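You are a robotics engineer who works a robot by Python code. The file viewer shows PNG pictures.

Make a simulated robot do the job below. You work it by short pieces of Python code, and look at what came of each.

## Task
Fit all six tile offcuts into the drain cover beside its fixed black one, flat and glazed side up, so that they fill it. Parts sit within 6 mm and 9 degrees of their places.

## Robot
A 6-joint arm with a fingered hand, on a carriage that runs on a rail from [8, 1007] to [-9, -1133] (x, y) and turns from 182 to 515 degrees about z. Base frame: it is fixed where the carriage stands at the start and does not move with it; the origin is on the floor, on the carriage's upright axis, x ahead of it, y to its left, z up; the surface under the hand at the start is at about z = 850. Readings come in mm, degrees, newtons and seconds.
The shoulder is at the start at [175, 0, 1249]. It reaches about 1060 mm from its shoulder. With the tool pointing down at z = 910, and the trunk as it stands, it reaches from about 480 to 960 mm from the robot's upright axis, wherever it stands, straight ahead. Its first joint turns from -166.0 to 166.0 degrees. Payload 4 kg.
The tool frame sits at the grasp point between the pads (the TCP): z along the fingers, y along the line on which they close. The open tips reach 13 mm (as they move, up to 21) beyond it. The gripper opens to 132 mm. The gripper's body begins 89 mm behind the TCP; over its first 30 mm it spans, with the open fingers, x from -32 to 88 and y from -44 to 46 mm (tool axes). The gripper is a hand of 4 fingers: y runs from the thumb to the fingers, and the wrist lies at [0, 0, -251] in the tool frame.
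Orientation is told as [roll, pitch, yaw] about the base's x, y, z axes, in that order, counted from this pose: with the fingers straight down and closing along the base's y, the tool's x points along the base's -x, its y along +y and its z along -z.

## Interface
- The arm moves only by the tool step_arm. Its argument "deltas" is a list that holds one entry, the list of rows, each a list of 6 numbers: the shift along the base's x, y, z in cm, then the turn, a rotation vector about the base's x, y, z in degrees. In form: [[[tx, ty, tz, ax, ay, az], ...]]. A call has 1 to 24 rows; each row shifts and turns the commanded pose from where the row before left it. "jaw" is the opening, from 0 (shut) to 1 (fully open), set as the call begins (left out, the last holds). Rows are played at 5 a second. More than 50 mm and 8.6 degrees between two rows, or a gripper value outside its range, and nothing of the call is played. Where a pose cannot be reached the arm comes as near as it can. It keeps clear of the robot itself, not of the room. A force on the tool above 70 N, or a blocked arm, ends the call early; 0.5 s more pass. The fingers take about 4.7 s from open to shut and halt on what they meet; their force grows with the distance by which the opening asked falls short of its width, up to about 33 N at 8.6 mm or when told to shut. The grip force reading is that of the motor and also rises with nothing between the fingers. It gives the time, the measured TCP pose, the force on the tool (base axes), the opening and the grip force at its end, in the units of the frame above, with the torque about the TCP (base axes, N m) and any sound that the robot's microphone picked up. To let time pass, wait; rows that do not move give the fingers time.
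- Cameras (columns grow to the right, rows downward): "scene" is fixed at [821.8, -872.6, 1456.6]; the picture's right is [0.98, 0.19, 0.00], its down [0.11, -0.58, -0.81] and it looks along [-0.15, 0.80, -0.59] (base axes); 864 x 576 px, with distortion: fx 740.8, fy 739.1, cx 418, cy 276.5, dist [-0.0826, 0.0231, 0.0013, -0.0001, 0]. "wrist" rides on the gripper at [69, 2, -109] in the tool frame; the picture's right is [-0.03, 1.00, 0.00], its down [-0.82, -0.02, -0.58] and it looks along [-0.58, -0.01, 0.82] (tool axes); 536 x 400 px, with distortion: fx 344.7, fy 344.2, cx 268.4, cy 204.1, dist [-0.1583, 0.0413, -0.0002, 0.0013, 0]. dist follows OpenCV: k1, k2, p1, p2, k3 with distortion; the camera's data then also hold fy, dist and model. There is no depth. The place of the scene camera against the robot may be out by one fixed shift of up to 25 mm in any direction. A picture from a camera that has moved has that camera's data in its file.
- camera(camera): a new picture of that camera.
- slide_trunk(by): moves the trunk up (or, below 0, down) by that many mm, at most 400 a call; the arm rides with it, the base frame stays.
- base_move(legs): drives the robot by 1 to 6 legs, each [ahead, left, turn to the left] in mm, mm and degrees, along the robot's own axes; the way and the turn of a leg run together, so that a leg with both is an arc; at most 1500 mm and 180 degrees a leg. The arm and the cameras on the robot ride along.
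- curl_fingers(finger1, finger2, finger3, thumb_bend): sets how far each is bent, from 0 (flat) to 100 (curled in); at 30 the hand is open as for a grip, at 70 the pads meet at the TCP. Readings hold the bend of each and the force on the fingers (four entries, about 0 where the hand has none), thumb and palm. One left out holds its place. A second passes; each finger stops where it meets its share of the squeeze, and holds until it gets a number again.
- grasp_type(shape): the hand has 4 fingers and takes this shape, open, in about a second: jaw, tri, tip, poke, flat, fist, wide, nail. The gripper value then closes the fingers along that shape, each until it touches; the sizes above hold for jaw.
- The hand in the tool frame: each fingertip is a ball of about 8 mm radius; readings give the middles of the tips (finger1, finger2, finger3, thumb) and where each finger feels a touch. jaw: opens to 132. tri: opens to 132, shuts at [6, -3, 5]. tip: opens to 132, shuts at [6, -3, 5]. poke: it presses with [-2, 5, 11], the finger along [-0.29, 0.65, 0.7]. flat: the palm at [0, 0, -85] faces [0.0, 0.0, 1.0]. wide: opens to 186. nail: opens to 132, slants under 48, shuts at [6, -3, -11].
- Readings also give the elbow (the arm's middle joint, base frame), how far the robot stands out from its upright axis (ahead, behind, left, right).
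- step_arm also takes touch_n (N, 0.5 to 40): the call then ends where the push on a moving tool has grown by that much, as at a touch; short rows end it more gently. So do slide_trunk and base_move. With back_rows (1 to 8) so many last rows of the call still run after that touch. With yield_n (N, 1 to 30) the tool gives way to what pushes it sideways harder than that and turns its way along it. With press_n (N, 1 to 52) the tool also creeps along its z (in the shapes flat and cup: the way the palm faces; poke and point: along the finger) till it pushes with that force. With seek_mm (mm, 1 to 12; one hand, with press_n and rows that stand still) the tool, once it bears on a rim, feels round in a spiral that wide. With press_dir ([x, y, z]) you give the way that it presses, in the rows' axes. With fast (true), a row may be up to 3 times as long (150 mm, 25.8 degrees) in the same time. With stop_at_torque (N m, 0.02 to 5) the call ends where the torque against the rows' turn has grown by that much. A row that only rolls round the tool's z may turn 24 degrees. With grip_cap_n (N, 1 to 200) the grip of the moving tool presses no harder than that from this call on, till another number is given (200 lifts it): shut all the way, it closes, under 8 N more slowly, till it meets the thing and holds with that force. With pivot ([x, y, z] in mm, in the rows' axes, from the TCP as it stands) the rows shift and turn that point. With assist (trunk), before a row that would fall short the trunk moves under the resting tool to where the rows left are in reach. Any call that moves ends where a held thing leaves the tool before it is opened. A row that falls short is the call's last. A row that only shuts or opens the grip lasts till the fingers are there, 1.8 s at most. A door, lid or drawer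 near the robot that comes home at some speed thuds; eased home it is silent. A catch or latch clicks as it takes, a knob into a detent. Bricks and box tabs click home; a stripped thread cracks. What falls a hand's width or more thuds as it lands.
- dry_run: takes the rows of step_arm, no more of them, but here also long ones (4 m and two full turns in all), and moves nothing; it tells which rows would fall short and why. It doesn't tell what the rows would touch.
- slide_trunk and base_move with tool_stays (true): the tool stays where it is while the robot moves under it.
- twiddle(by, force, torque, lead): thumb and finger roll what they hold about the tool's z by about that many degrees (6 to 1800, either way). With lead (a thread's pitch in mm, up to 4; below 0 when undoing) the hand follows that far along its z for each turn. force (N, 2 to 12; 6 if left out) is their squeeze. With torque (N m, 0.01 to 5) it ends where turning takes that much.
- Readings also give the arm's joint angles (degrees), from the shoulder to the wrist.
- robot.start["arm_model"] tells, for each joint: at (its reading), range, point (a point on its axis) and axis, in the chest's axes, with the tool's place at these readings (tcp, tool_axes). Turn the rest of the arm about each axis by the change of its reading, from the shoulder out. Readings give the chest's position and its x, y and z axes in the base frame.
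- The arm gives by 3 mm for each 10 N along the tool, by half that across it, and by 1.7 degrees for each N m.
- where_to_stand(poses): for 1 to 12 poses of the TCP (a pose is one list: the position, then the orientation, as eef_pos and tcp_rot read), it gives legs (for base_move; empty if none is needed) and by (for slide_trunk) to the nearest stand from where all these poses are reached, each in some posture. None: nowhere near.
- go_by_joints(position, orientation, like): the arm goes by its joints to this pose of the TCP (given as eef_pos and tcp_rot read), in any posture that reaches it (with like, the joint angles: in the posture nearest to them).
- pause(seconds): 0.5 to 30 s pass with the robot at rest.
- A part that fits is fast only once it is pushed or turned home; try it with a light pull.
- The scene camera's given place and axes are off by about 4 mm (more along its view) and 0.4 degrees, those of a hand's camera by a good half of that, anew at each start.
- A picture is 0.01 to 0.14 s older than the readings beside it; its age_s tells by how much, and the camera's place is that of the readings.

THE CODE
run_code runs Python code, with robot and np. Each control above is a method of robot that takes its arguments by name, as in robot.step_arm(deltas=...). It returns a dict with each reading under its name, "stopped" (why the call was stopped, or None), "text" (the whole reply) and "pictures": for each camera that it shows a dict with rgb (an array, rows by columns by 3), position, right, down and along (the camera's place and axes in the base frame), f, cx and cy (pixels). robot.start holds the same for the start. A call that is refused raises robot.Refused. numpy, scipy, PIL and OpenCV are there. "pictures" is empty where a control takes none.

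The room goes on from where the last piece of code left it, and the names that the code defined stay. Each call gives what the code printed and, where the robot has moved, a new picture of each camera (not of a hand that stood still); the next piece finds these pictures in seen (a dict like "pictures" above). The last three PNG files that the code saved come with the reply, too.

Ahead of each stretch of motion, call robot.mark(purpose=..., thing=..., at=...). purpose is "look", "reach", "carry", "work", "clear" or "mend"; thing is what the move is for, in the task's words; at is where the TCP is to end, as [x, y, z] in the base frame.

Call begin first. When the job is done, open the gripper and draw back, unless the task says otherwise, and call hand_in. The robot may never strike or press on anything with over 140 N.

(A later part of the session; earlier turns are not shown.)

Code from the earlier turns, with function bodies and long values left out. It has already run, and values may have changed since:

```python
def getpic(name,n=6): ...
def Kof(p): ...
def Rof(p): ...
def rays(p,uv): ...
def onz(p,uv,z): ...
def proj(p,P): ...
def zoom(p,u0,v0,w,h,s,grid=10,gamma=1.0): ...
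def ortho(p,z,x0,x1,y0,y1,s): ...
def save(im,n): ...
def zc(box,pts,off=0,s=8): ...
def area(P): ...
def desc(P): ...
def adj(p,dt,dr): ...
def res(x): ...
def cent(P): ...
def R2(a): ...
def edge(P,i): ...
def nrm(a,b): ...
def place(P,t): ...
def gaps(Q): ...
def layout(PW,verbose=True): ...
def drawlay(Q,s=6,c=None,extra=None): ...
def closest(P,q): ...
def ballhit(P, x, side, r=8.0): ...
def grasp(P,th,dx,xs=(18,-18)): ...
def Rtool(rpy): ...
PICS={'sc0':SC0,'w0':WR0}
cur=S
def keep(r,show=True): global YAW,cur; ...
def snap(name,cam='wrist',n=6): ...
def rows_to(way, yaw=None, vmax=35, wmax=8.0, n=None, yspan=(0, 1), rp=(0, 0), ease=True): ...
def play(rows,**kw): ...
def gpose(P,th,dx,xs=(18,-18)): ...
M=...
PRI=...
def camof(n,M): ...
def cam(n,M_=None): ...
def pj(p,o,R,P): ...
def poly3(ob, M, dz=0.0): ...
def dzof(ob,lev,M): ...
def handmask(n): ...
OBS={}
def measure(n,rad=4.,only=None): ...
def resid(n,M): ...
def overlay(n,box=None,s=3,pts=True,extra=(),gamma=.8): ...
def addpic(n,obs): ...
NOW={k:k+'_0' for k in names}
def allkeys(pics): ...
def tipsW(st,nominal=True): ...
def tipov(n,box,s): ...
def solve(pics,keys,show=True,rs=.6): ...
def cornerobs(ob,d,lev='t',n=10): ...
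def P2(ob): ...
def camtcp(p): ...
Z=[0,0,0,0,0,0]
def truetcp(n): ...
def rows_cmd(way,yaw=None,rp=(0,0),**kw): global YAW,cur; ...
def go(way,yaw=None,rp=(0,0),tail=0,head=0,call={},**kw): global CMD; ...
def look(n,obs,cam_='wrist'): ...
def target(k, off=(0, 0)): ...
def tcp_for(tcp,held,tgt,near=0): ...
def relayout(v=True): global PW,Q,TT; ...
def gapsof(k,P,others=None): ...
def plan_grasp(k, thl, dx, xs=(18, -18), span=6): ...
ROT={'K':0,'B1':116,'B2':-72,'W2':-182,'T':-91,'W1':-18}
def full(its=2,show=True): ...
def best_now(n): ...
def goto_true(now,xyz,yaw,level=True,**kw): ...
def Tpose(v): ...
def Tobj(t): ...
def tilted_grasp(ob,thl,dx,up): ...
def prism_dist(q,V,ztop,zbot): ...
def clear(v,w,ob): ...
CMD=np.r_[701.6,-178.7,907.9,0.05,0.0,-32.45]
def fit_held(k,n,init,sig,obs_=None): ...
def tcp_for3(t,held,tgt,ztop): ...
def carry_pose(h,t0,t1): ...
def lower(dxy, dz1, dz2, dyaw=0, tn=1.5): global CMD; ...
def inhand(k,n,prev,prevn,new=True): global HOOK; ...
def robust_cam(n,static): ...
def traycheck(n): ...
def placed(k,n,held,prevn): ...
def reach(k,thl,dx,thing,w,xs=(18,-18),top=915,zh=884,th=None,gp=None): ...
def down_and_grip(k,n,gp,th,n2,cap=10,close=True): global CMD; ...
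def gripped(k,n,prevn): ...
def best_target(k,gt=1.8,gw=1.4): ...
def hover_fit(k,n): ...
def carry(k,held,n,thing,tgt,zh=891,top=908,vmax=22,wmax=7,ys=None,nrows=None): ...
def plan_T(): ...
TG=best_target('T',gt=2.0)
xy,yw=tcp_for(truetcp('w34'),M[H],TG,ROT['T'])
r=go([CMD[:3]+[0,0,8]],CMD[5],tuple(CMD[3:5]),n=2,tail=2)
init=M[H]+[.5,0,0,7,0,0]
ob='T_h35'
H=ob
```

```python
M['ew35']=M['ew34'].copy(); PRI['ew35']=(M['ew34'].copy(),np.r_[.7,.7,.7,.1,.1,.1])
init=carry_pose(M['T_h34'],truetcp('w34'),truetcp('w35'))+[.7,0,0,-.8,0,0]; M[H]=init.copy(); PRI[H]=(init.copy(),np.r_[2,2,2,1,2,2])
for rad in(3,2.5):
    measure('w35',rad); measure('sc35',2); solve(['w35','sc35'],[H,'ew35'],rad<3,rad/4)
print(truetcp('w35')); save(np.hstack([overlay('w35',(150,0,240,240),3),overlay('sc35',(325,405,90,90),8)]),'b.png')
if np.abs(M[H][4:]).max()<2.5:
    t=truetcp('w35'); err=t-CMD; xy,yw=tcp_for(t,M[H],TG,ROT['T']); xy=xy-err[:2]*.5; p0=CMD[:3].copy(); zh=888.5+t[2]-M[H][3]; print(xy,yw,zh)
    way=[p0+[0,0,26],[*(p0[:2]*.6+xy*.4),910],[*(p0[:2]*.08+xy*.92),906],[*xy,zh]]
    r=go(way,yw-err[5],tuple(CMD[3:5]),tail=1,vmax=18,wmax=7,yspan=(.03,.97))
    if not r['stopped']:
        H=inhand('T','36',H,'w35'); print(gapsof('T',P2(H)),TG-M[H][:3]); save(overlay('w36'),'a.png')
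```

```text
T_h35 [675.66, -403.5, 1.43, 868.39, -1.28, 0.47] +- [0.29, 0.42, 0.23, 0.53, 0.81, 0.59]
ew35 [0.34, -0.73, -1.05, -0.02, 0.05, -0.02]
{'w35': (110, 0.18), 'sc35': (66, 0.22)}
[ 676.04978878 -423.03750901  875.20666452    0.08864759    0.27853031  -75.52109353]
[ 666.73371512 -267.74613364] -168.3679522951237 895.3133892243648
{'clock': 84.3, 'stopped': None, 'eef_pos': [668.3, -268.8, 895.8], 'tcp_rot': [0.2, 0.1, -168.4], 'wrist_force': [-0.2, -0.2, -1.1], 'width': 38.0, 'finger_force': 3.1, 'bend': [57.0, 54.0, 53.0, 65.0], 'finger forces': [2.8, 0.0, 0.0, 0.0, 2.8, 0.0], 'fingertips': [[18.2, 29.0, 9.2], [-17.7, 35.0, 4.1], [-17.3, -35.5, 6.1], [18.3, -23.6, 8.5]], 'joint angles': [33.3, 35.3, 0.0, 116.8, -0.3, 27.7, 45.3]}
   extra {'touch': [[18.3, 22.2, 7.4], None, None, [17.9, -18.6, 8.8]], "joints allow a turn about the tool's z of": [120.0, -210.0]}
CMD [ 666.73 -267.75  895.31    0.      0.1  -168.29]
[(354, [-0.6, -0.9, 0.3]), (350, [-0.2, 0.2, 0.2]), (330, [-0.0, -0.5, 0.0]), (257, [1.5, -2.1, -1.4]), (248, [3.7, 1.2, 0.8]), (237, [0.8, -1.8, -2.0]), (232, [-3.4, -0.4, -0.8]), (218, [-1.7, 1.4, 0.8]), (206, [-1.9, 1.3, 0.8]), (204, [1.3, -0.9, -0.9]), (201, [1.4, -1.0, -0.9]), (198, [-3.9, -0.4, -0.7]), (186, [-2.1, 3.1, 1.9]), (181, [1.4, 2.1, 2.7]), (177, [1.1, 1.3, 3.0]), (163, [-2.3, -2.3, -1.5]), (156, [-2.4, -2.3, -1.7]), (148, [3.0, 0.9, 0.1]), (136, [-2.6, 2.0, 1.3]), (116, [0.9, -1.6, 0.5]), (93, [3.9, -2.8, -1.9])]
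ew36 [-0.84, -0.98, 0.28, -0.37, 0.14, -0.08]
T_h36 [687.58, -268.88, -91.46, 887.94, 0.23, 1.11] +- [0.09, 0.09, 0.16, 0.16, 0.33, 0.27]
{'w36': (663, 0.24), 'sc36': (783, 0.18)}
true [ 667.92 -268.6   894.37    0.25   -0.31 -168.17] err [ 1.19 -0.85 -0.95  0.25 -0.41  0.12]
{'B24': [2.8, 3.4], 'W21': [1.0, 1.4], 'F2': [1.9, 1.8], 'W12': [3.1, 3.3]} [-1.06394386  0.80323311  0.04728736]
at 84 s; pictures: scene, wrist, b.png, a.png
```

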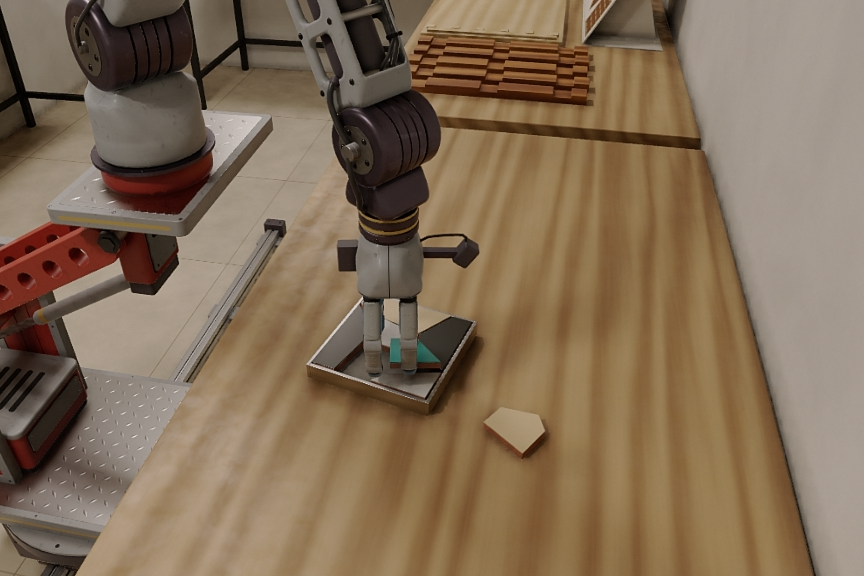

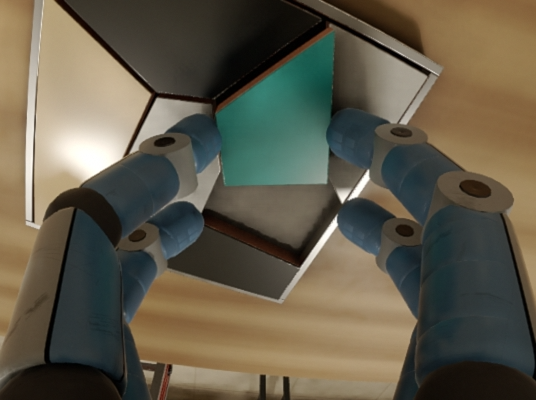

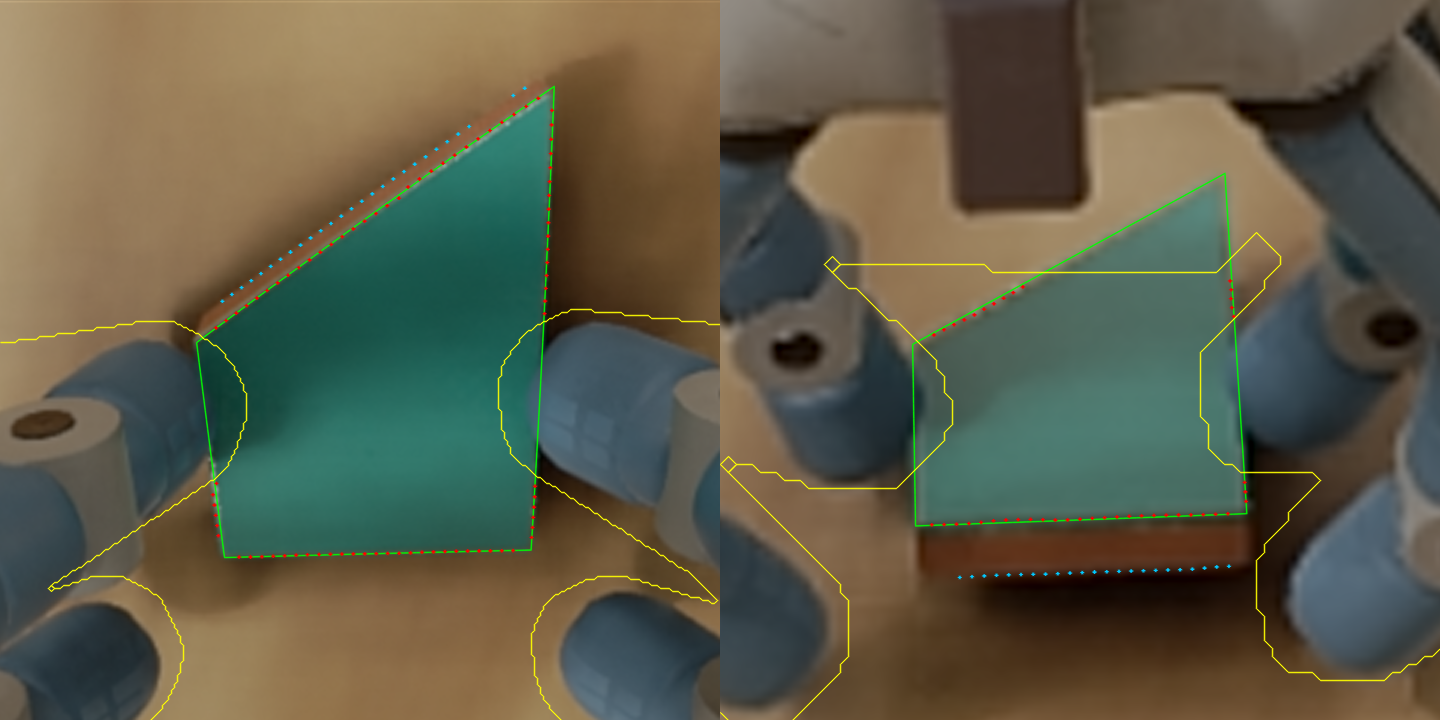

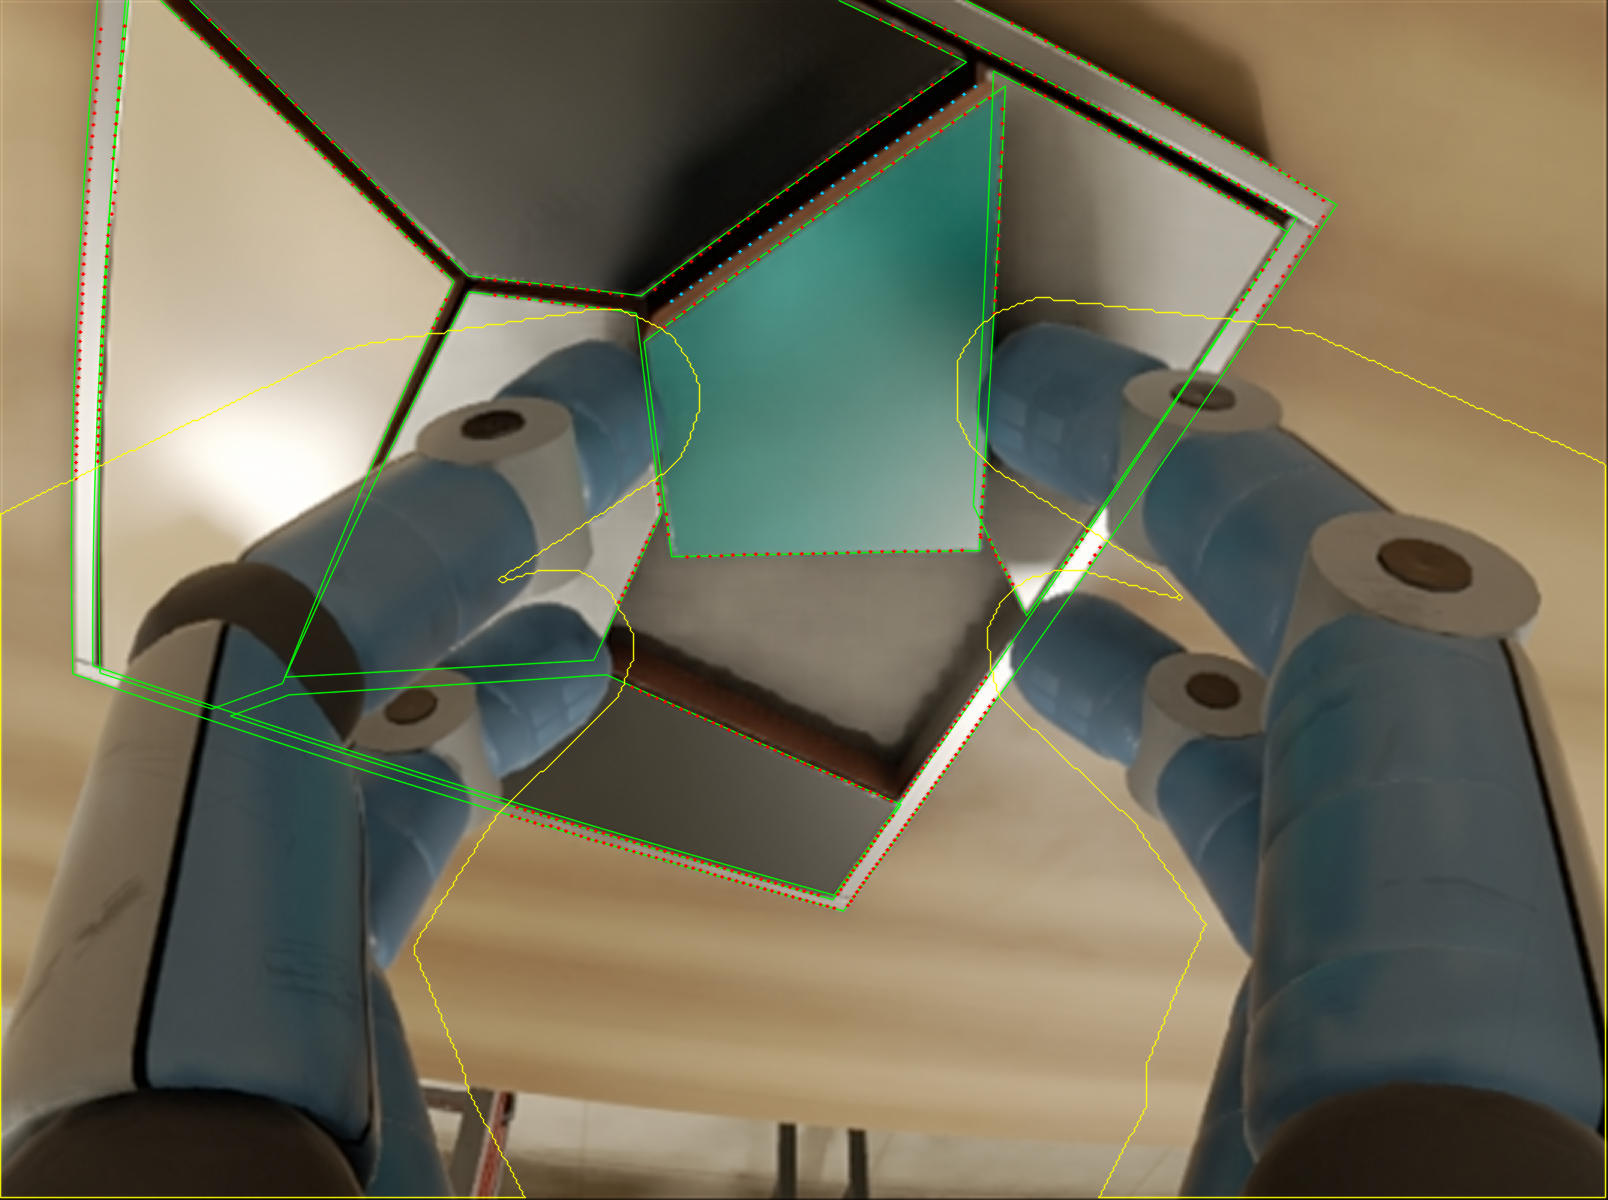

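```python
lower((-.65,.6),3,4,0)
H=inhand('T','37',H,'w36'); print(gapsof('T',P2(H)),TG-M[H][:3]); print(poly3(H,M,9.46)[:,2])
save(np.hstack([overlay('w37',(160,0,200,230),4),zoom(PICS['w37'],160,0,200,230,4,20,.6)]),'a.png'); save(zoom(PICS['sc37'],360,320,100,80,10,20,.7),'b.png')
```

```text
{'clock': 86.1, 'stopped': "stopped in row 6: the force on the tool changed by as much as was asked; the commanded pose now lies on the row's line, as far along as the tool got", 'eef_pos': [665.2, -267.2, 890.5], 'tcp_rot': [0.1, 0.2, -168.3], 'wrist_force': [0.0, 0.7, 1.5], 'width': 37.8, 'finger_force': 3.5, 'bend': [57.0, 54.0, 53.0, 65.0], 'finger forces': [2.9, 0.0, 0.0, 0.0, 4.0, 0.1], 'fingertips': [[18.2, 29.0, 9.2], [-17.7, 35.0, 4.1], [-17.3, -35.5, 6.1], [18.3, -23.6, 8.5]], 'joint angles': [33.3, 35.9, 0.0, 117.1, 0.0, 26.9, 45.0]}
   extra {'touch': [[18.2, 23.6, 7.9], None, None, [19.5, -21.1, 12.1]], "joints allow a turn about the tool's z of": [120.0, -210.0], 'stopped in row 6': "the force on the tool changed by as much as was asked; the commanded pose now lies on the row's line, as far along as the tool got"}
[(347, [-0.8, -0.4, 0.1]), (345, [-1.4, -0.4, 0.6]), (342, [-0.9, -0.3, 0.3]), (250, [0.7, -2.3, -0.8]), (237, [-3.8, 0.3, -0.5]), (232, [3.0, 1.1, 1.3]), (227, [0.5, -1.7, -1.2]), (223, [-2.2, -1.2, -3.5]), (212, [2.6, 0.5, 1.3]), (202, [-2.9, -3.0, -1.8]), (196, [-5.0, -0.6, 0.2]), (186, [0.5, -1.4, -0.5]), (175, [-2.4, -2.5, 0.5]), (172, [0.6, 2.0, 3.1]), (168, [-3.0, 3.7, 2.8]), (166, [1.8, -0.2, 0.3]), (158, [-1.2, 2.2, 2.0]), (137, [-3.0, 2.4, -0.0]), (123, [1.1, -0.3, 0.6]), (106, [1.9, -2.6, -1.3]), (54, [3.2, -4.0, -2.8])]
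ew37 [-0.98, -0.29, 0.3, -0.08, 0.0, -0.11]
T_h37 [686.25, -268.15, -91.46, 882.81, 0.58, 0.48] +- [0.09, 0.09, 0.16, 0.15, 0.33, 0.27]
{'w37': (665, 0.29), 'sc37': (791, 0.17)}
true [ 666.62 -267.76  889.1     0.05    0.07 -168.31] err [ 0.54 -0.61 -0.92  0.05 -0.03 -0.03]
{'B24': [1.7, 2.3], 'W21': [2.0, 2.4], 'F2': [2.2, 2.2], 'W12': [2.1, 2.3]} [0.26065933 0.06703599 0.0429614 ]
[872.92827454 873.56365682 873.73720274 873.26884456]
at 86 s; pictures: scene, wrist, a.png, b.png
```

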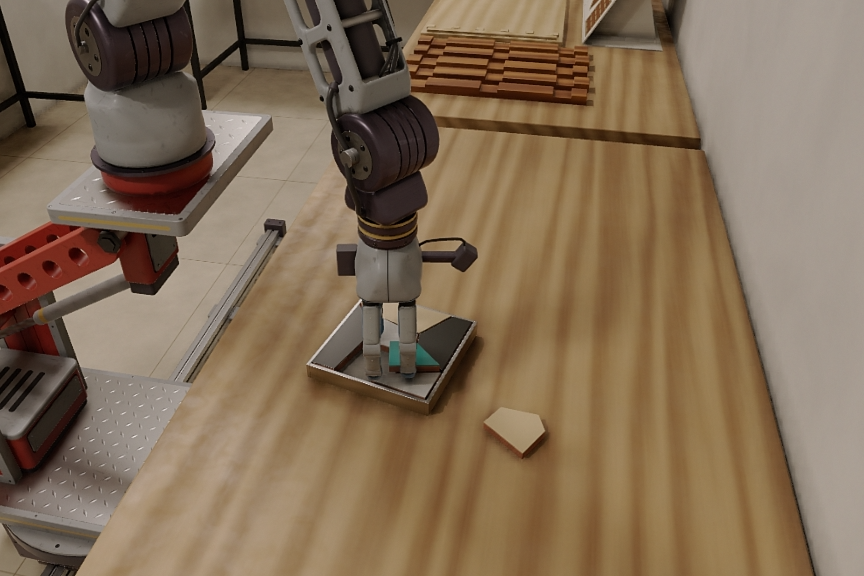

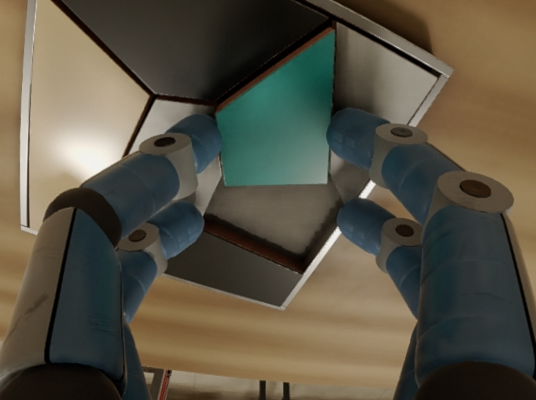

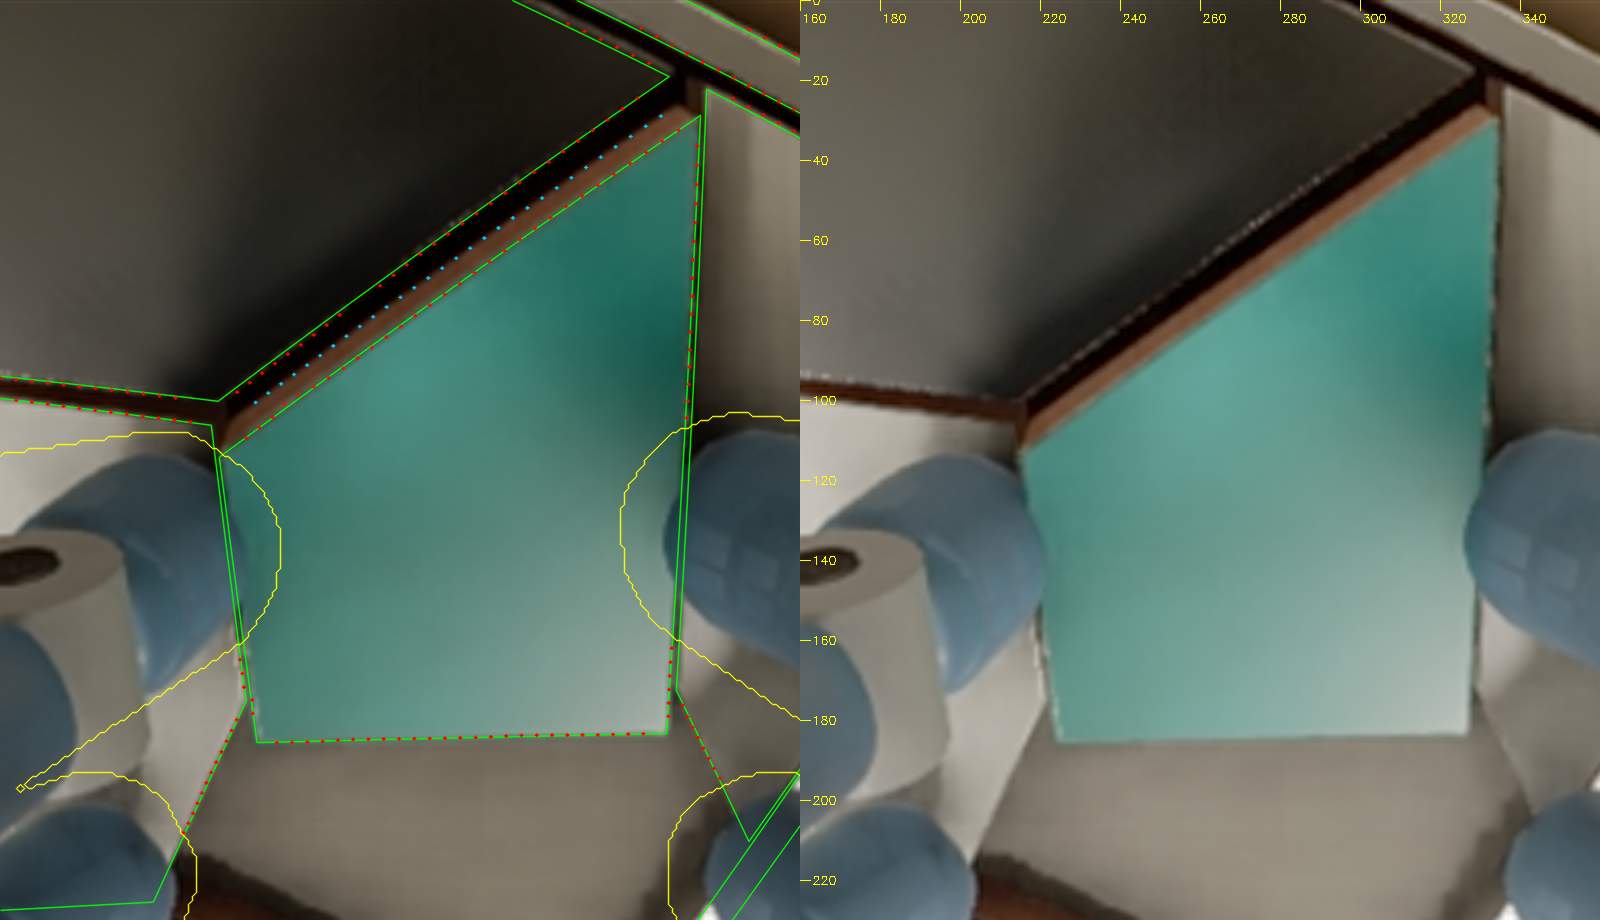

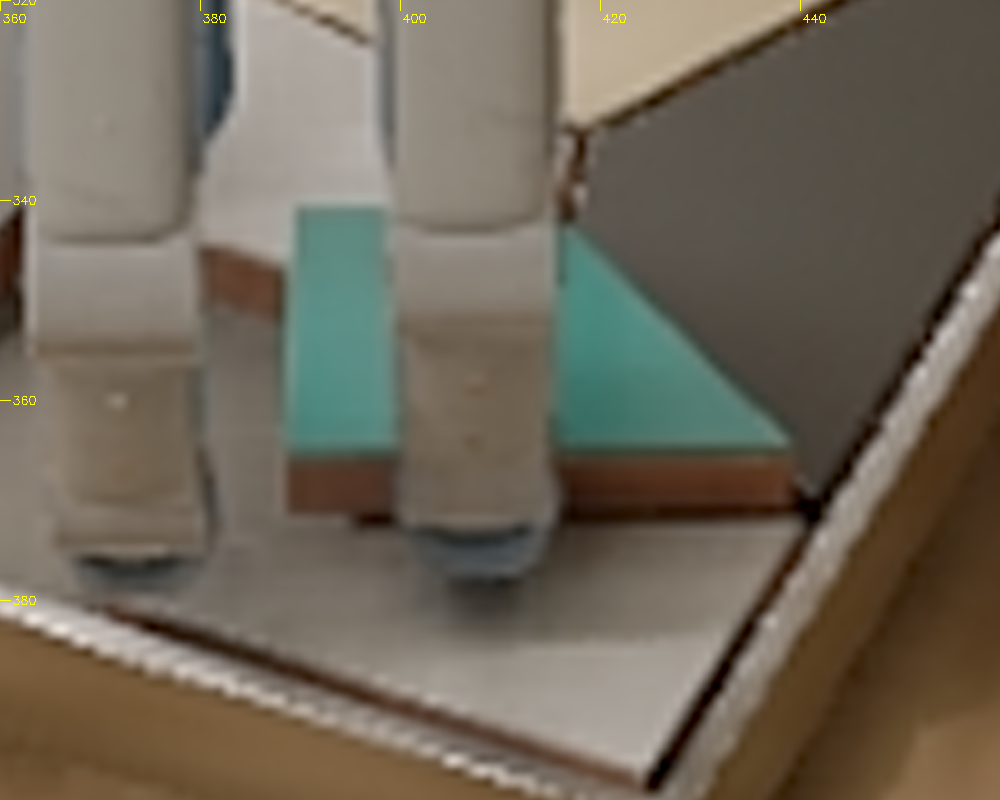

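```python
robot.mark(purpose='clear',thing='teal tile offcut',at=[float(v) for v in cur['eef_pos']])
r=play([Z]*3,jaw=58/132); print(r['shape'])
placed('T','38',H,'37')
```

```text
{'clock': 89.3, 'stopped': None, 'eef_pos': [665.2, -267.3, 890.3], 'tcp_rot': [0.2, 0.1, -168.3], 'wrist_force': [0.9, 0.3, 0.7], 'width': 59.0, 'finger_force': 0.0, 'bend': [52.0, 52.0, 52.0, 52.0], 'finger forces': [0.1, 0.0, 0.0, 0.1, 0.1, 0.0], 'fingertips': [[18.1, 36.9, 4.8], [-17.8, 37.7, 5.7], [-18.1, -38.0, 5.1], [20.0, -37.5, 4.5]], 'joint angles': [33.3, 35.9, 0.0, 117.1, -0.2, 26.8, 45.2]}
   extra {'mean force': [-0.05, -0.24, 0.31], "joints allow a turn about the tool's z of": [120.0, -210.0]}
jaw
ew38 [-0.96, -0.26, 0.39, -0.09, 0.05, -0.11]
T_in38 [685.36, -267.55, -92.22] +- [0.07, 0.06, 0.15]
{'w38': (768, 0.22), 'sc38': (798, 0.16)}
{'B24': [0.7, 1.8], 'W21': [2.3, 3.5], 'F2': [2.9, 2.2], 'W12': [1.5, 1.3]} [ 686.42527986 -268.25628495  -90.94513644]
free: 873.12 T_in38 [685.3, -267.55, -92.08, 873.09, 0.59, -1.0] +- [0.09, 0.05, 0.15, 0.17, 0.61, 0.33]
{'w38': (768, 0.2), 'sc38': (798, 0.16)}
at 89 s; pictures: scene, wrist, a.png, b.png
```

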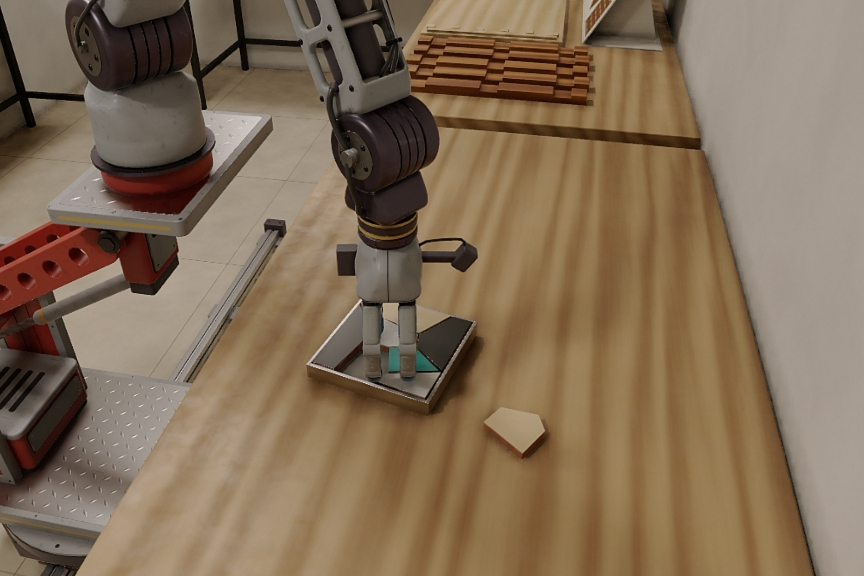

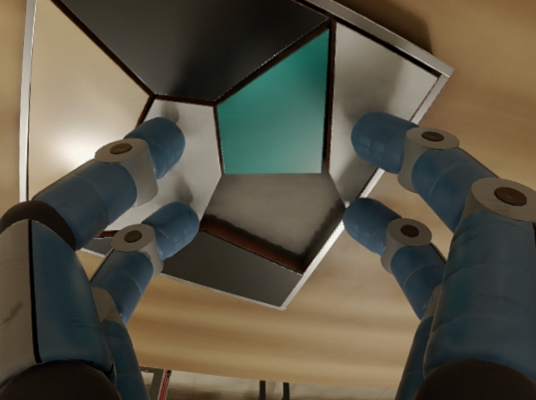

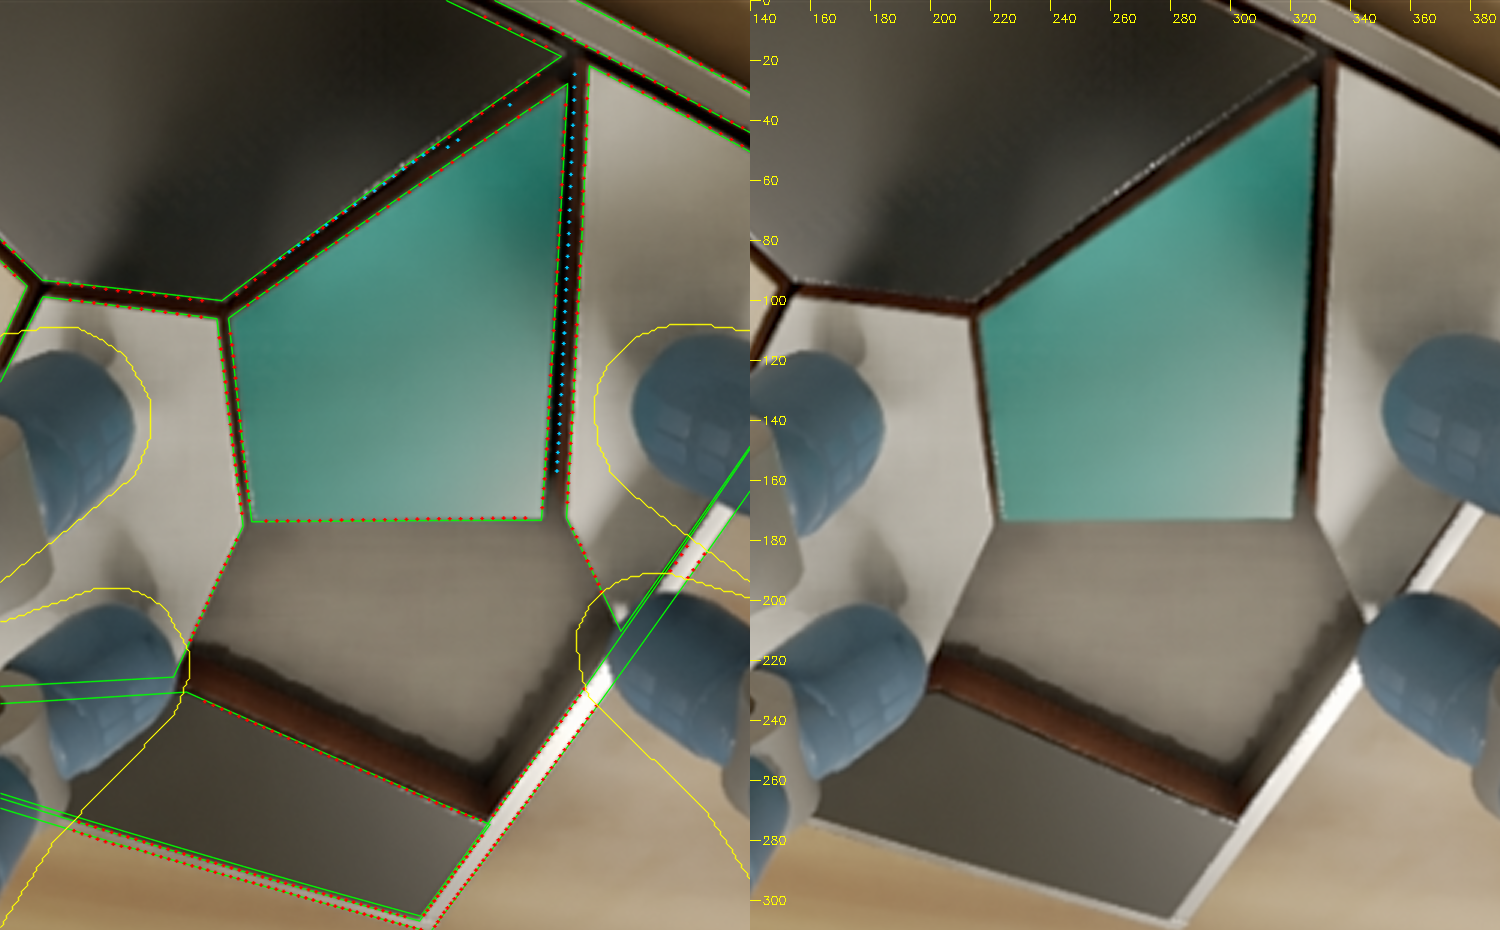

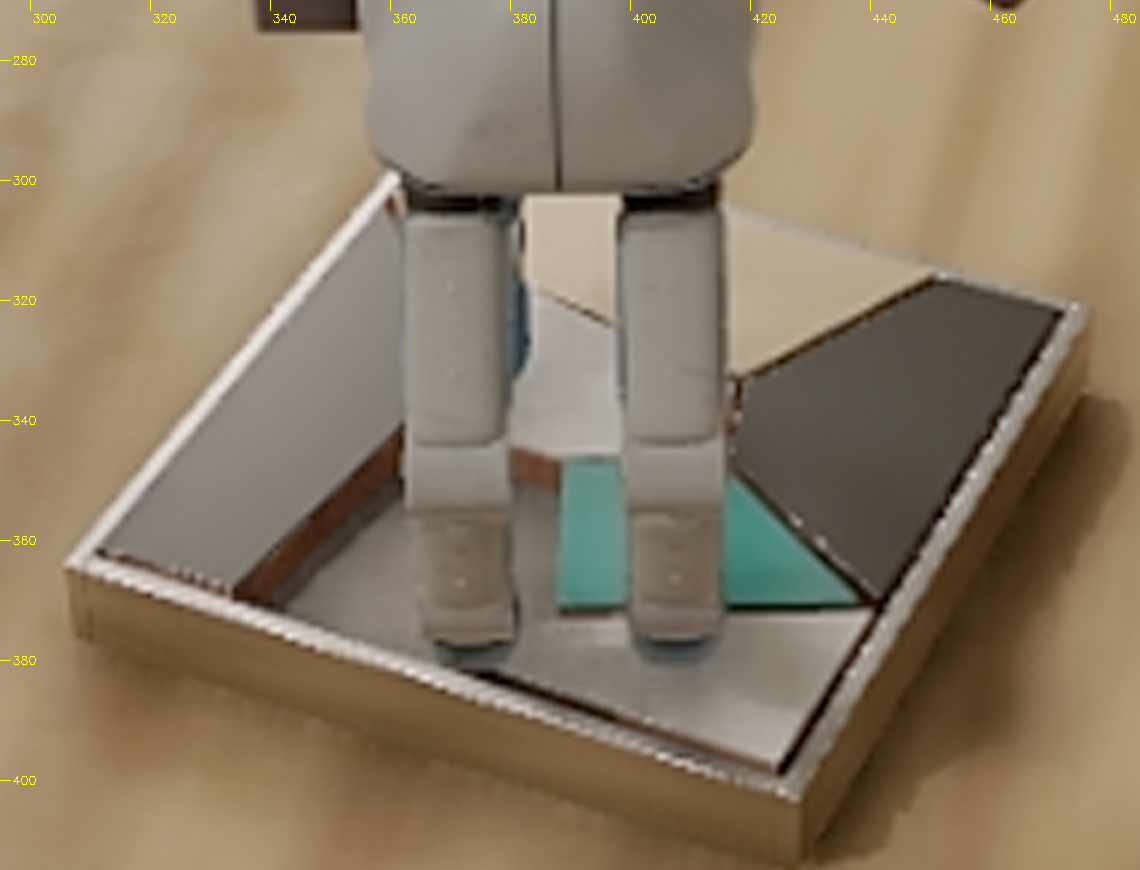

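```python
reach('B2',-289.3,-4,'five-sided beige tile offcut',None,zh=885,top=912)
hover_fit('B2','39')
pics=['sc0','w0','w1','w4','w5','w7','w10','w11','sc11','w14','w15','w21','w22','w26','w27','w31','w32','w38','w39','sc39']
full(2,False)
for k in('K','B1','W1','W2','T'): print(k,gapsof(k,P2(NOW[k])))
TG=best_target('B2',1.8,1.8)
save(overlay('sc39',(295,280,190,140),7),'b.png')
```

```text
B2 [ 817.1 -338.1] yaw -218.5 w [41.7 42.8] sl [  1.  33.   1. -31.] e [1, 4, 1, 3] m [14. 16.  7.  7.]
8 every row is in reach
{'clock': 91.4, 'stopped': None, 'eef_pos': [817.1, -338.1, 883.6], 'tcp_rot': [-0.2, -0.1, 141.2], 'wrist_force': [0.1, -0.5, -0.2], 'width': 59.0, 'finger_force': 0.2, 'bend': [52.0, 52.0, 52.0, 52.0], 'finger forces': [0.0, 0.0, 0.0, 0.0, 0.1, 0.1], 'fingertips': [[18.1, 36.9, 4.8], [-17.9, 37.2, 5.2], [-18.1, -38.0, 5.1], [20.0, -37.5, 4.5]], 'joint angles': [31.2, 51.8, 0.0, 82.6, 0.3, 45.6, 97.3]}
   extra {"joints allow a turn about the tool's z of": [70.0, -270.0]}
CMD [ 817.15 -338.15  885.      0.      0.1  -218.49]
ew39 [0.35, 0.33, -0.32, -0.06, 0.01, -0.02]
{'w39': (141, 0.14)}
true [ 818.85 -339.12  883.01   -0.23   -0.04 -218.77] err [ 1.7  -0.97 -1.99 -0.23 -0.14 -0.28]
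gap [2.12 1.5 ] rms 0.11
{'B1': array([ 661. , -184.3,  115.8]), 'K': array([ 604.4, -245.8,    2.4]), 'B2': array([ 639.6, -277.4,  -72.1]), 'W2': array([ 694.5, -301.6,  177.8]), 'T': array([ 686.4, -268.3,  -91.4]), 'W1': array([ 651.7, -224.4,  -18. ])}
t 51
K {'B13': [2.6, 2.5], 'RI0': [1.4, 1.1], 'RI1': [0.9, 0.8], 'B21': [2.2, 2.4], 'W10': [3.1, 3.8]}
B1 {'RI3': [0.7, 2.5], 'RI0': [1.2, 1.6], 'F0': [1.9, 2.6], 'K4': [2.6, 2.5], 'W14': [-0.0, 2.3]}
W1 {'B14': [-0.0, 2.3], 'K3': [3.1, 3.8], 'B20': [2.4, 2.8], 'T1': [1.5, 1.2], 'F1': [2.2, 2.0]}
W2 {'B23': [1.4, 1.8], 'RI1': [1.7, 1.4], 'RI2': [1.9, 1.6], 'T3': [2.4, 3.4]}
T {'B24': [0.9, 1.9], 'W21': [2.4, 3.4], 'F2': [2.8, 2.0], 'W12': [1.5, 1.2]}
target [ 639.31 -276.76  -72.57] nominal [ 639.57 -277.26  -72.16] {'K2': [1.5, 2.2], 'RI1': [1.9, 1.8], 'W22': [2.0, 2.2], 'T2': [1.2, 1.9], 'W11': [2.1, 2.3]}
at 91 s; pictures: scene, wrist, a.png, b.png
```

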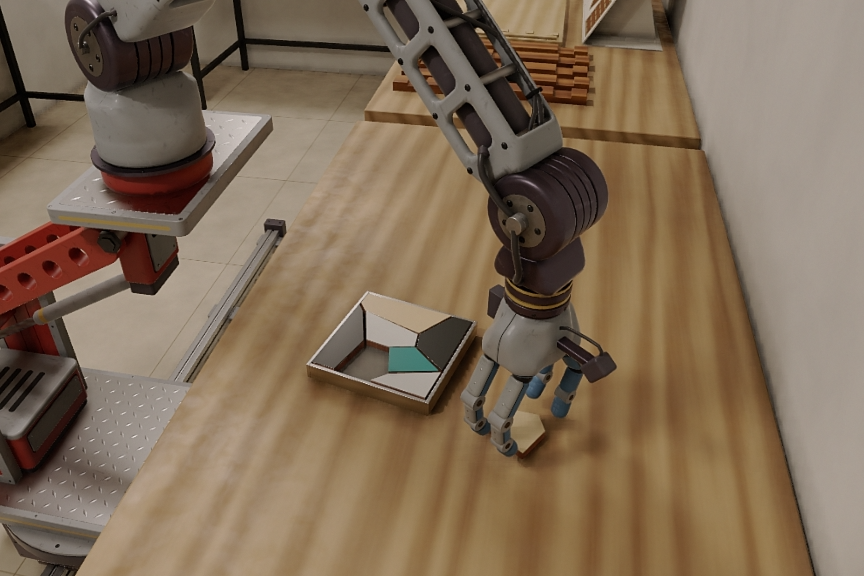

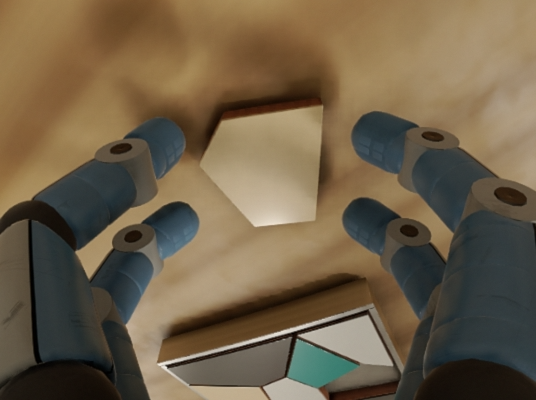

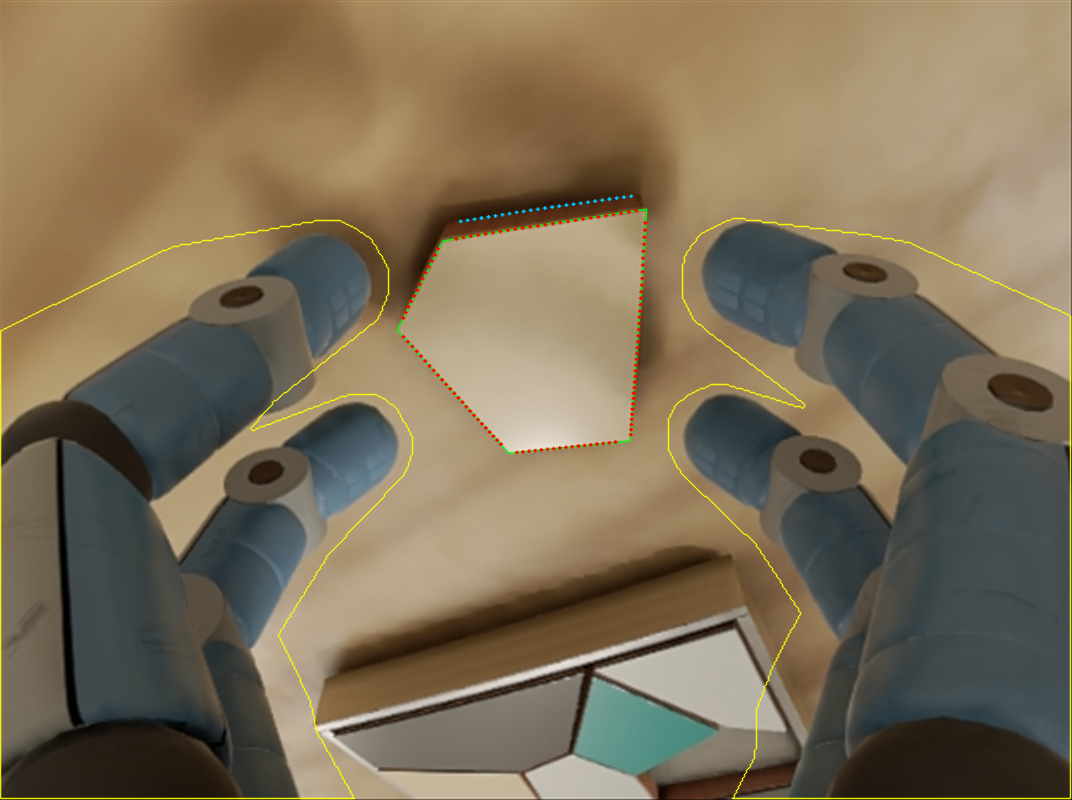

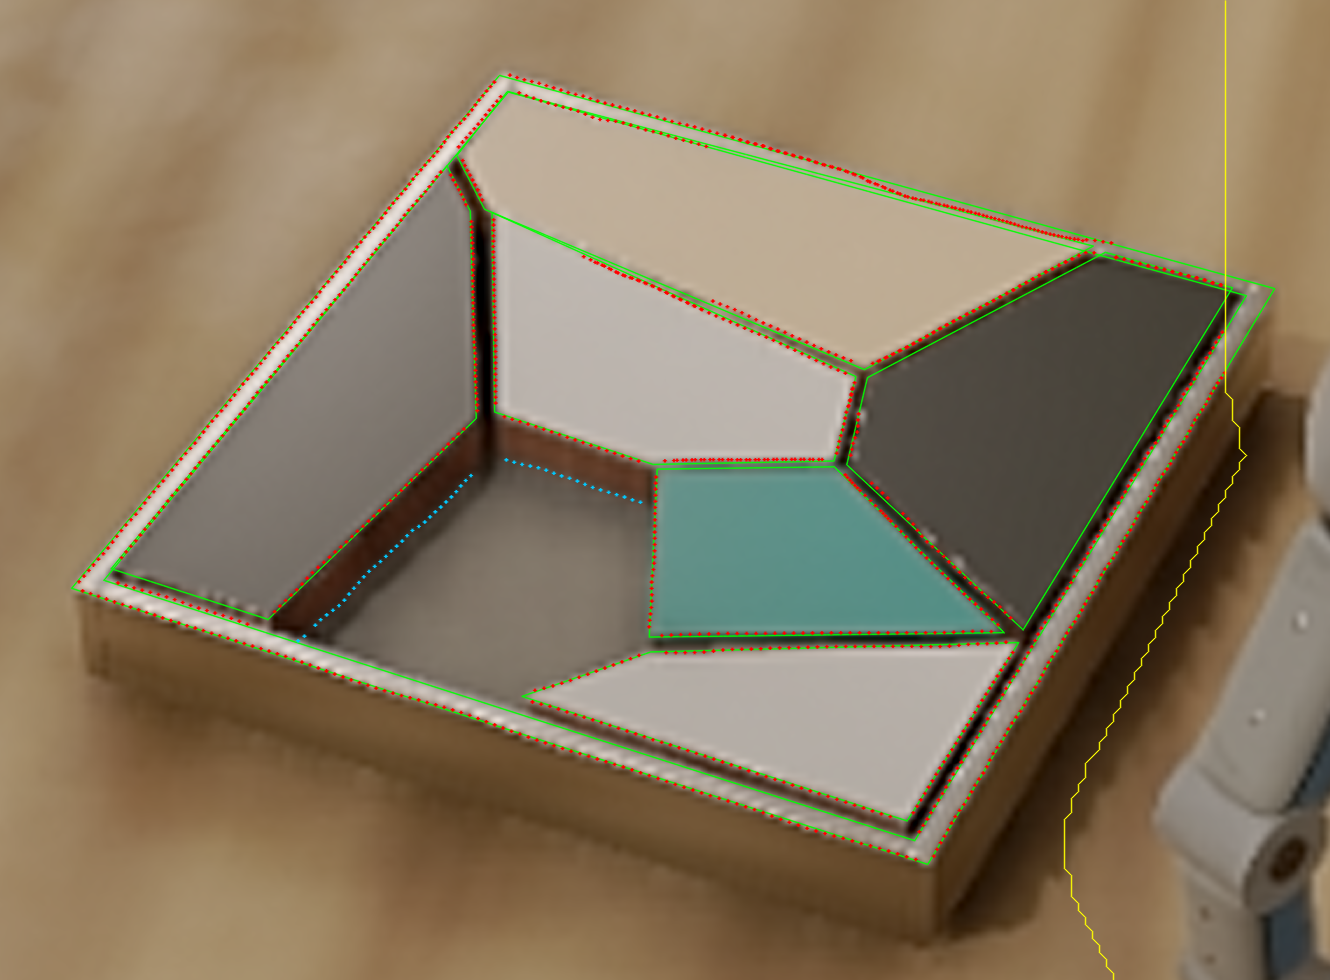

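```python
gp,th=plan_grasp('B2',-289.3,-4)
H=down_and_grip('B2','39',gp,th,'40')
```

```text
B2 [ 817.2 -338.2] yaw -218.2 w [41.8 43.1] sl [  1.  32.   1. -31.] e [1, 4, 1, 3] m [14. 17.  7.  7.]
{'clock': 93.5, 'stopped': None, 'eef_pos': [815.6, -338.2, 864.5], 'tcp_rot': [-0.2, 0.0, 141.8], 'wrist_force': [-0.6, 0.3, 0.0], 'width': 59.0, 'finger_force': 0.1, 'bend': [52.0, 52.0, 52.0, 52.0], 'finger forces': [0.1, 0.0, 0.0, 0.1, 0.1, 0.0], 'fingertips': [[18.1, 36.9, 4.8], [-17.9, 37.2, 5.2], [-18.1, -38.0, 5.1], [20.0, -37.5, 4.5]], 'joint angles': [31.3, 53.1, 0.0, 83.3, 0.4, 43.6, 96.6]}
   extra {"joints allow a turn about the tool's z of": [70.0, -270.0]}
z true about 864.0244149376352
{'clock': 95.5, 'stopped': None, 'eef_pos': [815.7, -338.2, 864.4], 'tcp_rot': [-0.3, 0.0, 141.8], 'wrist_force': [0.3, -0.6, 0.4], 'width': 36.0, 'finger_force': 6.8, 'bend': [58.0, 59.0, 60.0, 60.0], 'finger forces': [6.6, 6.6, 5.8, 0.0, 7.4, 0.0], 'fingertips': [[18.0, 27.9, 5.4], [-18.1, 26.8, 5.3], [-18.2, -24.2, 4.9], [19.6, -25.5, 4.6]], 'joint angles': [31.3, 53.1, 0.0, 83.3, 0.4, 43.6, 96.6]}
   extra {'mean force': [0.12, -0.16, 0.35], 'touch': [[18.8, 22.0, 4.2], [-17.4, 20.6, 4.4], [-15.6, -18.3, 5.1], [16.1, -20.9, 4.9]], "joints allow a turn about the tool's z of": [70.0, -270.0]}
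B2_h40 [813.07, -335.54, -0.75, 861.13, 0.03, 0.17] +- [0.74, 0.74, 0.3, 0.15, 0.28, 0.24]
ew40 [0.27, -0.08, 0.1, 0.01, 0.0, -0.01]
{'w40': (84, 0.15)}
true [ 816.45 -337.93  864.5    -0.24    0.15 -218.11] err [ 1.04 -0.89  0.12 -0.24  0.05 -0.19] depth 3.3655498269004056
at 96 s; pictures: scene, wrist, a.png
```

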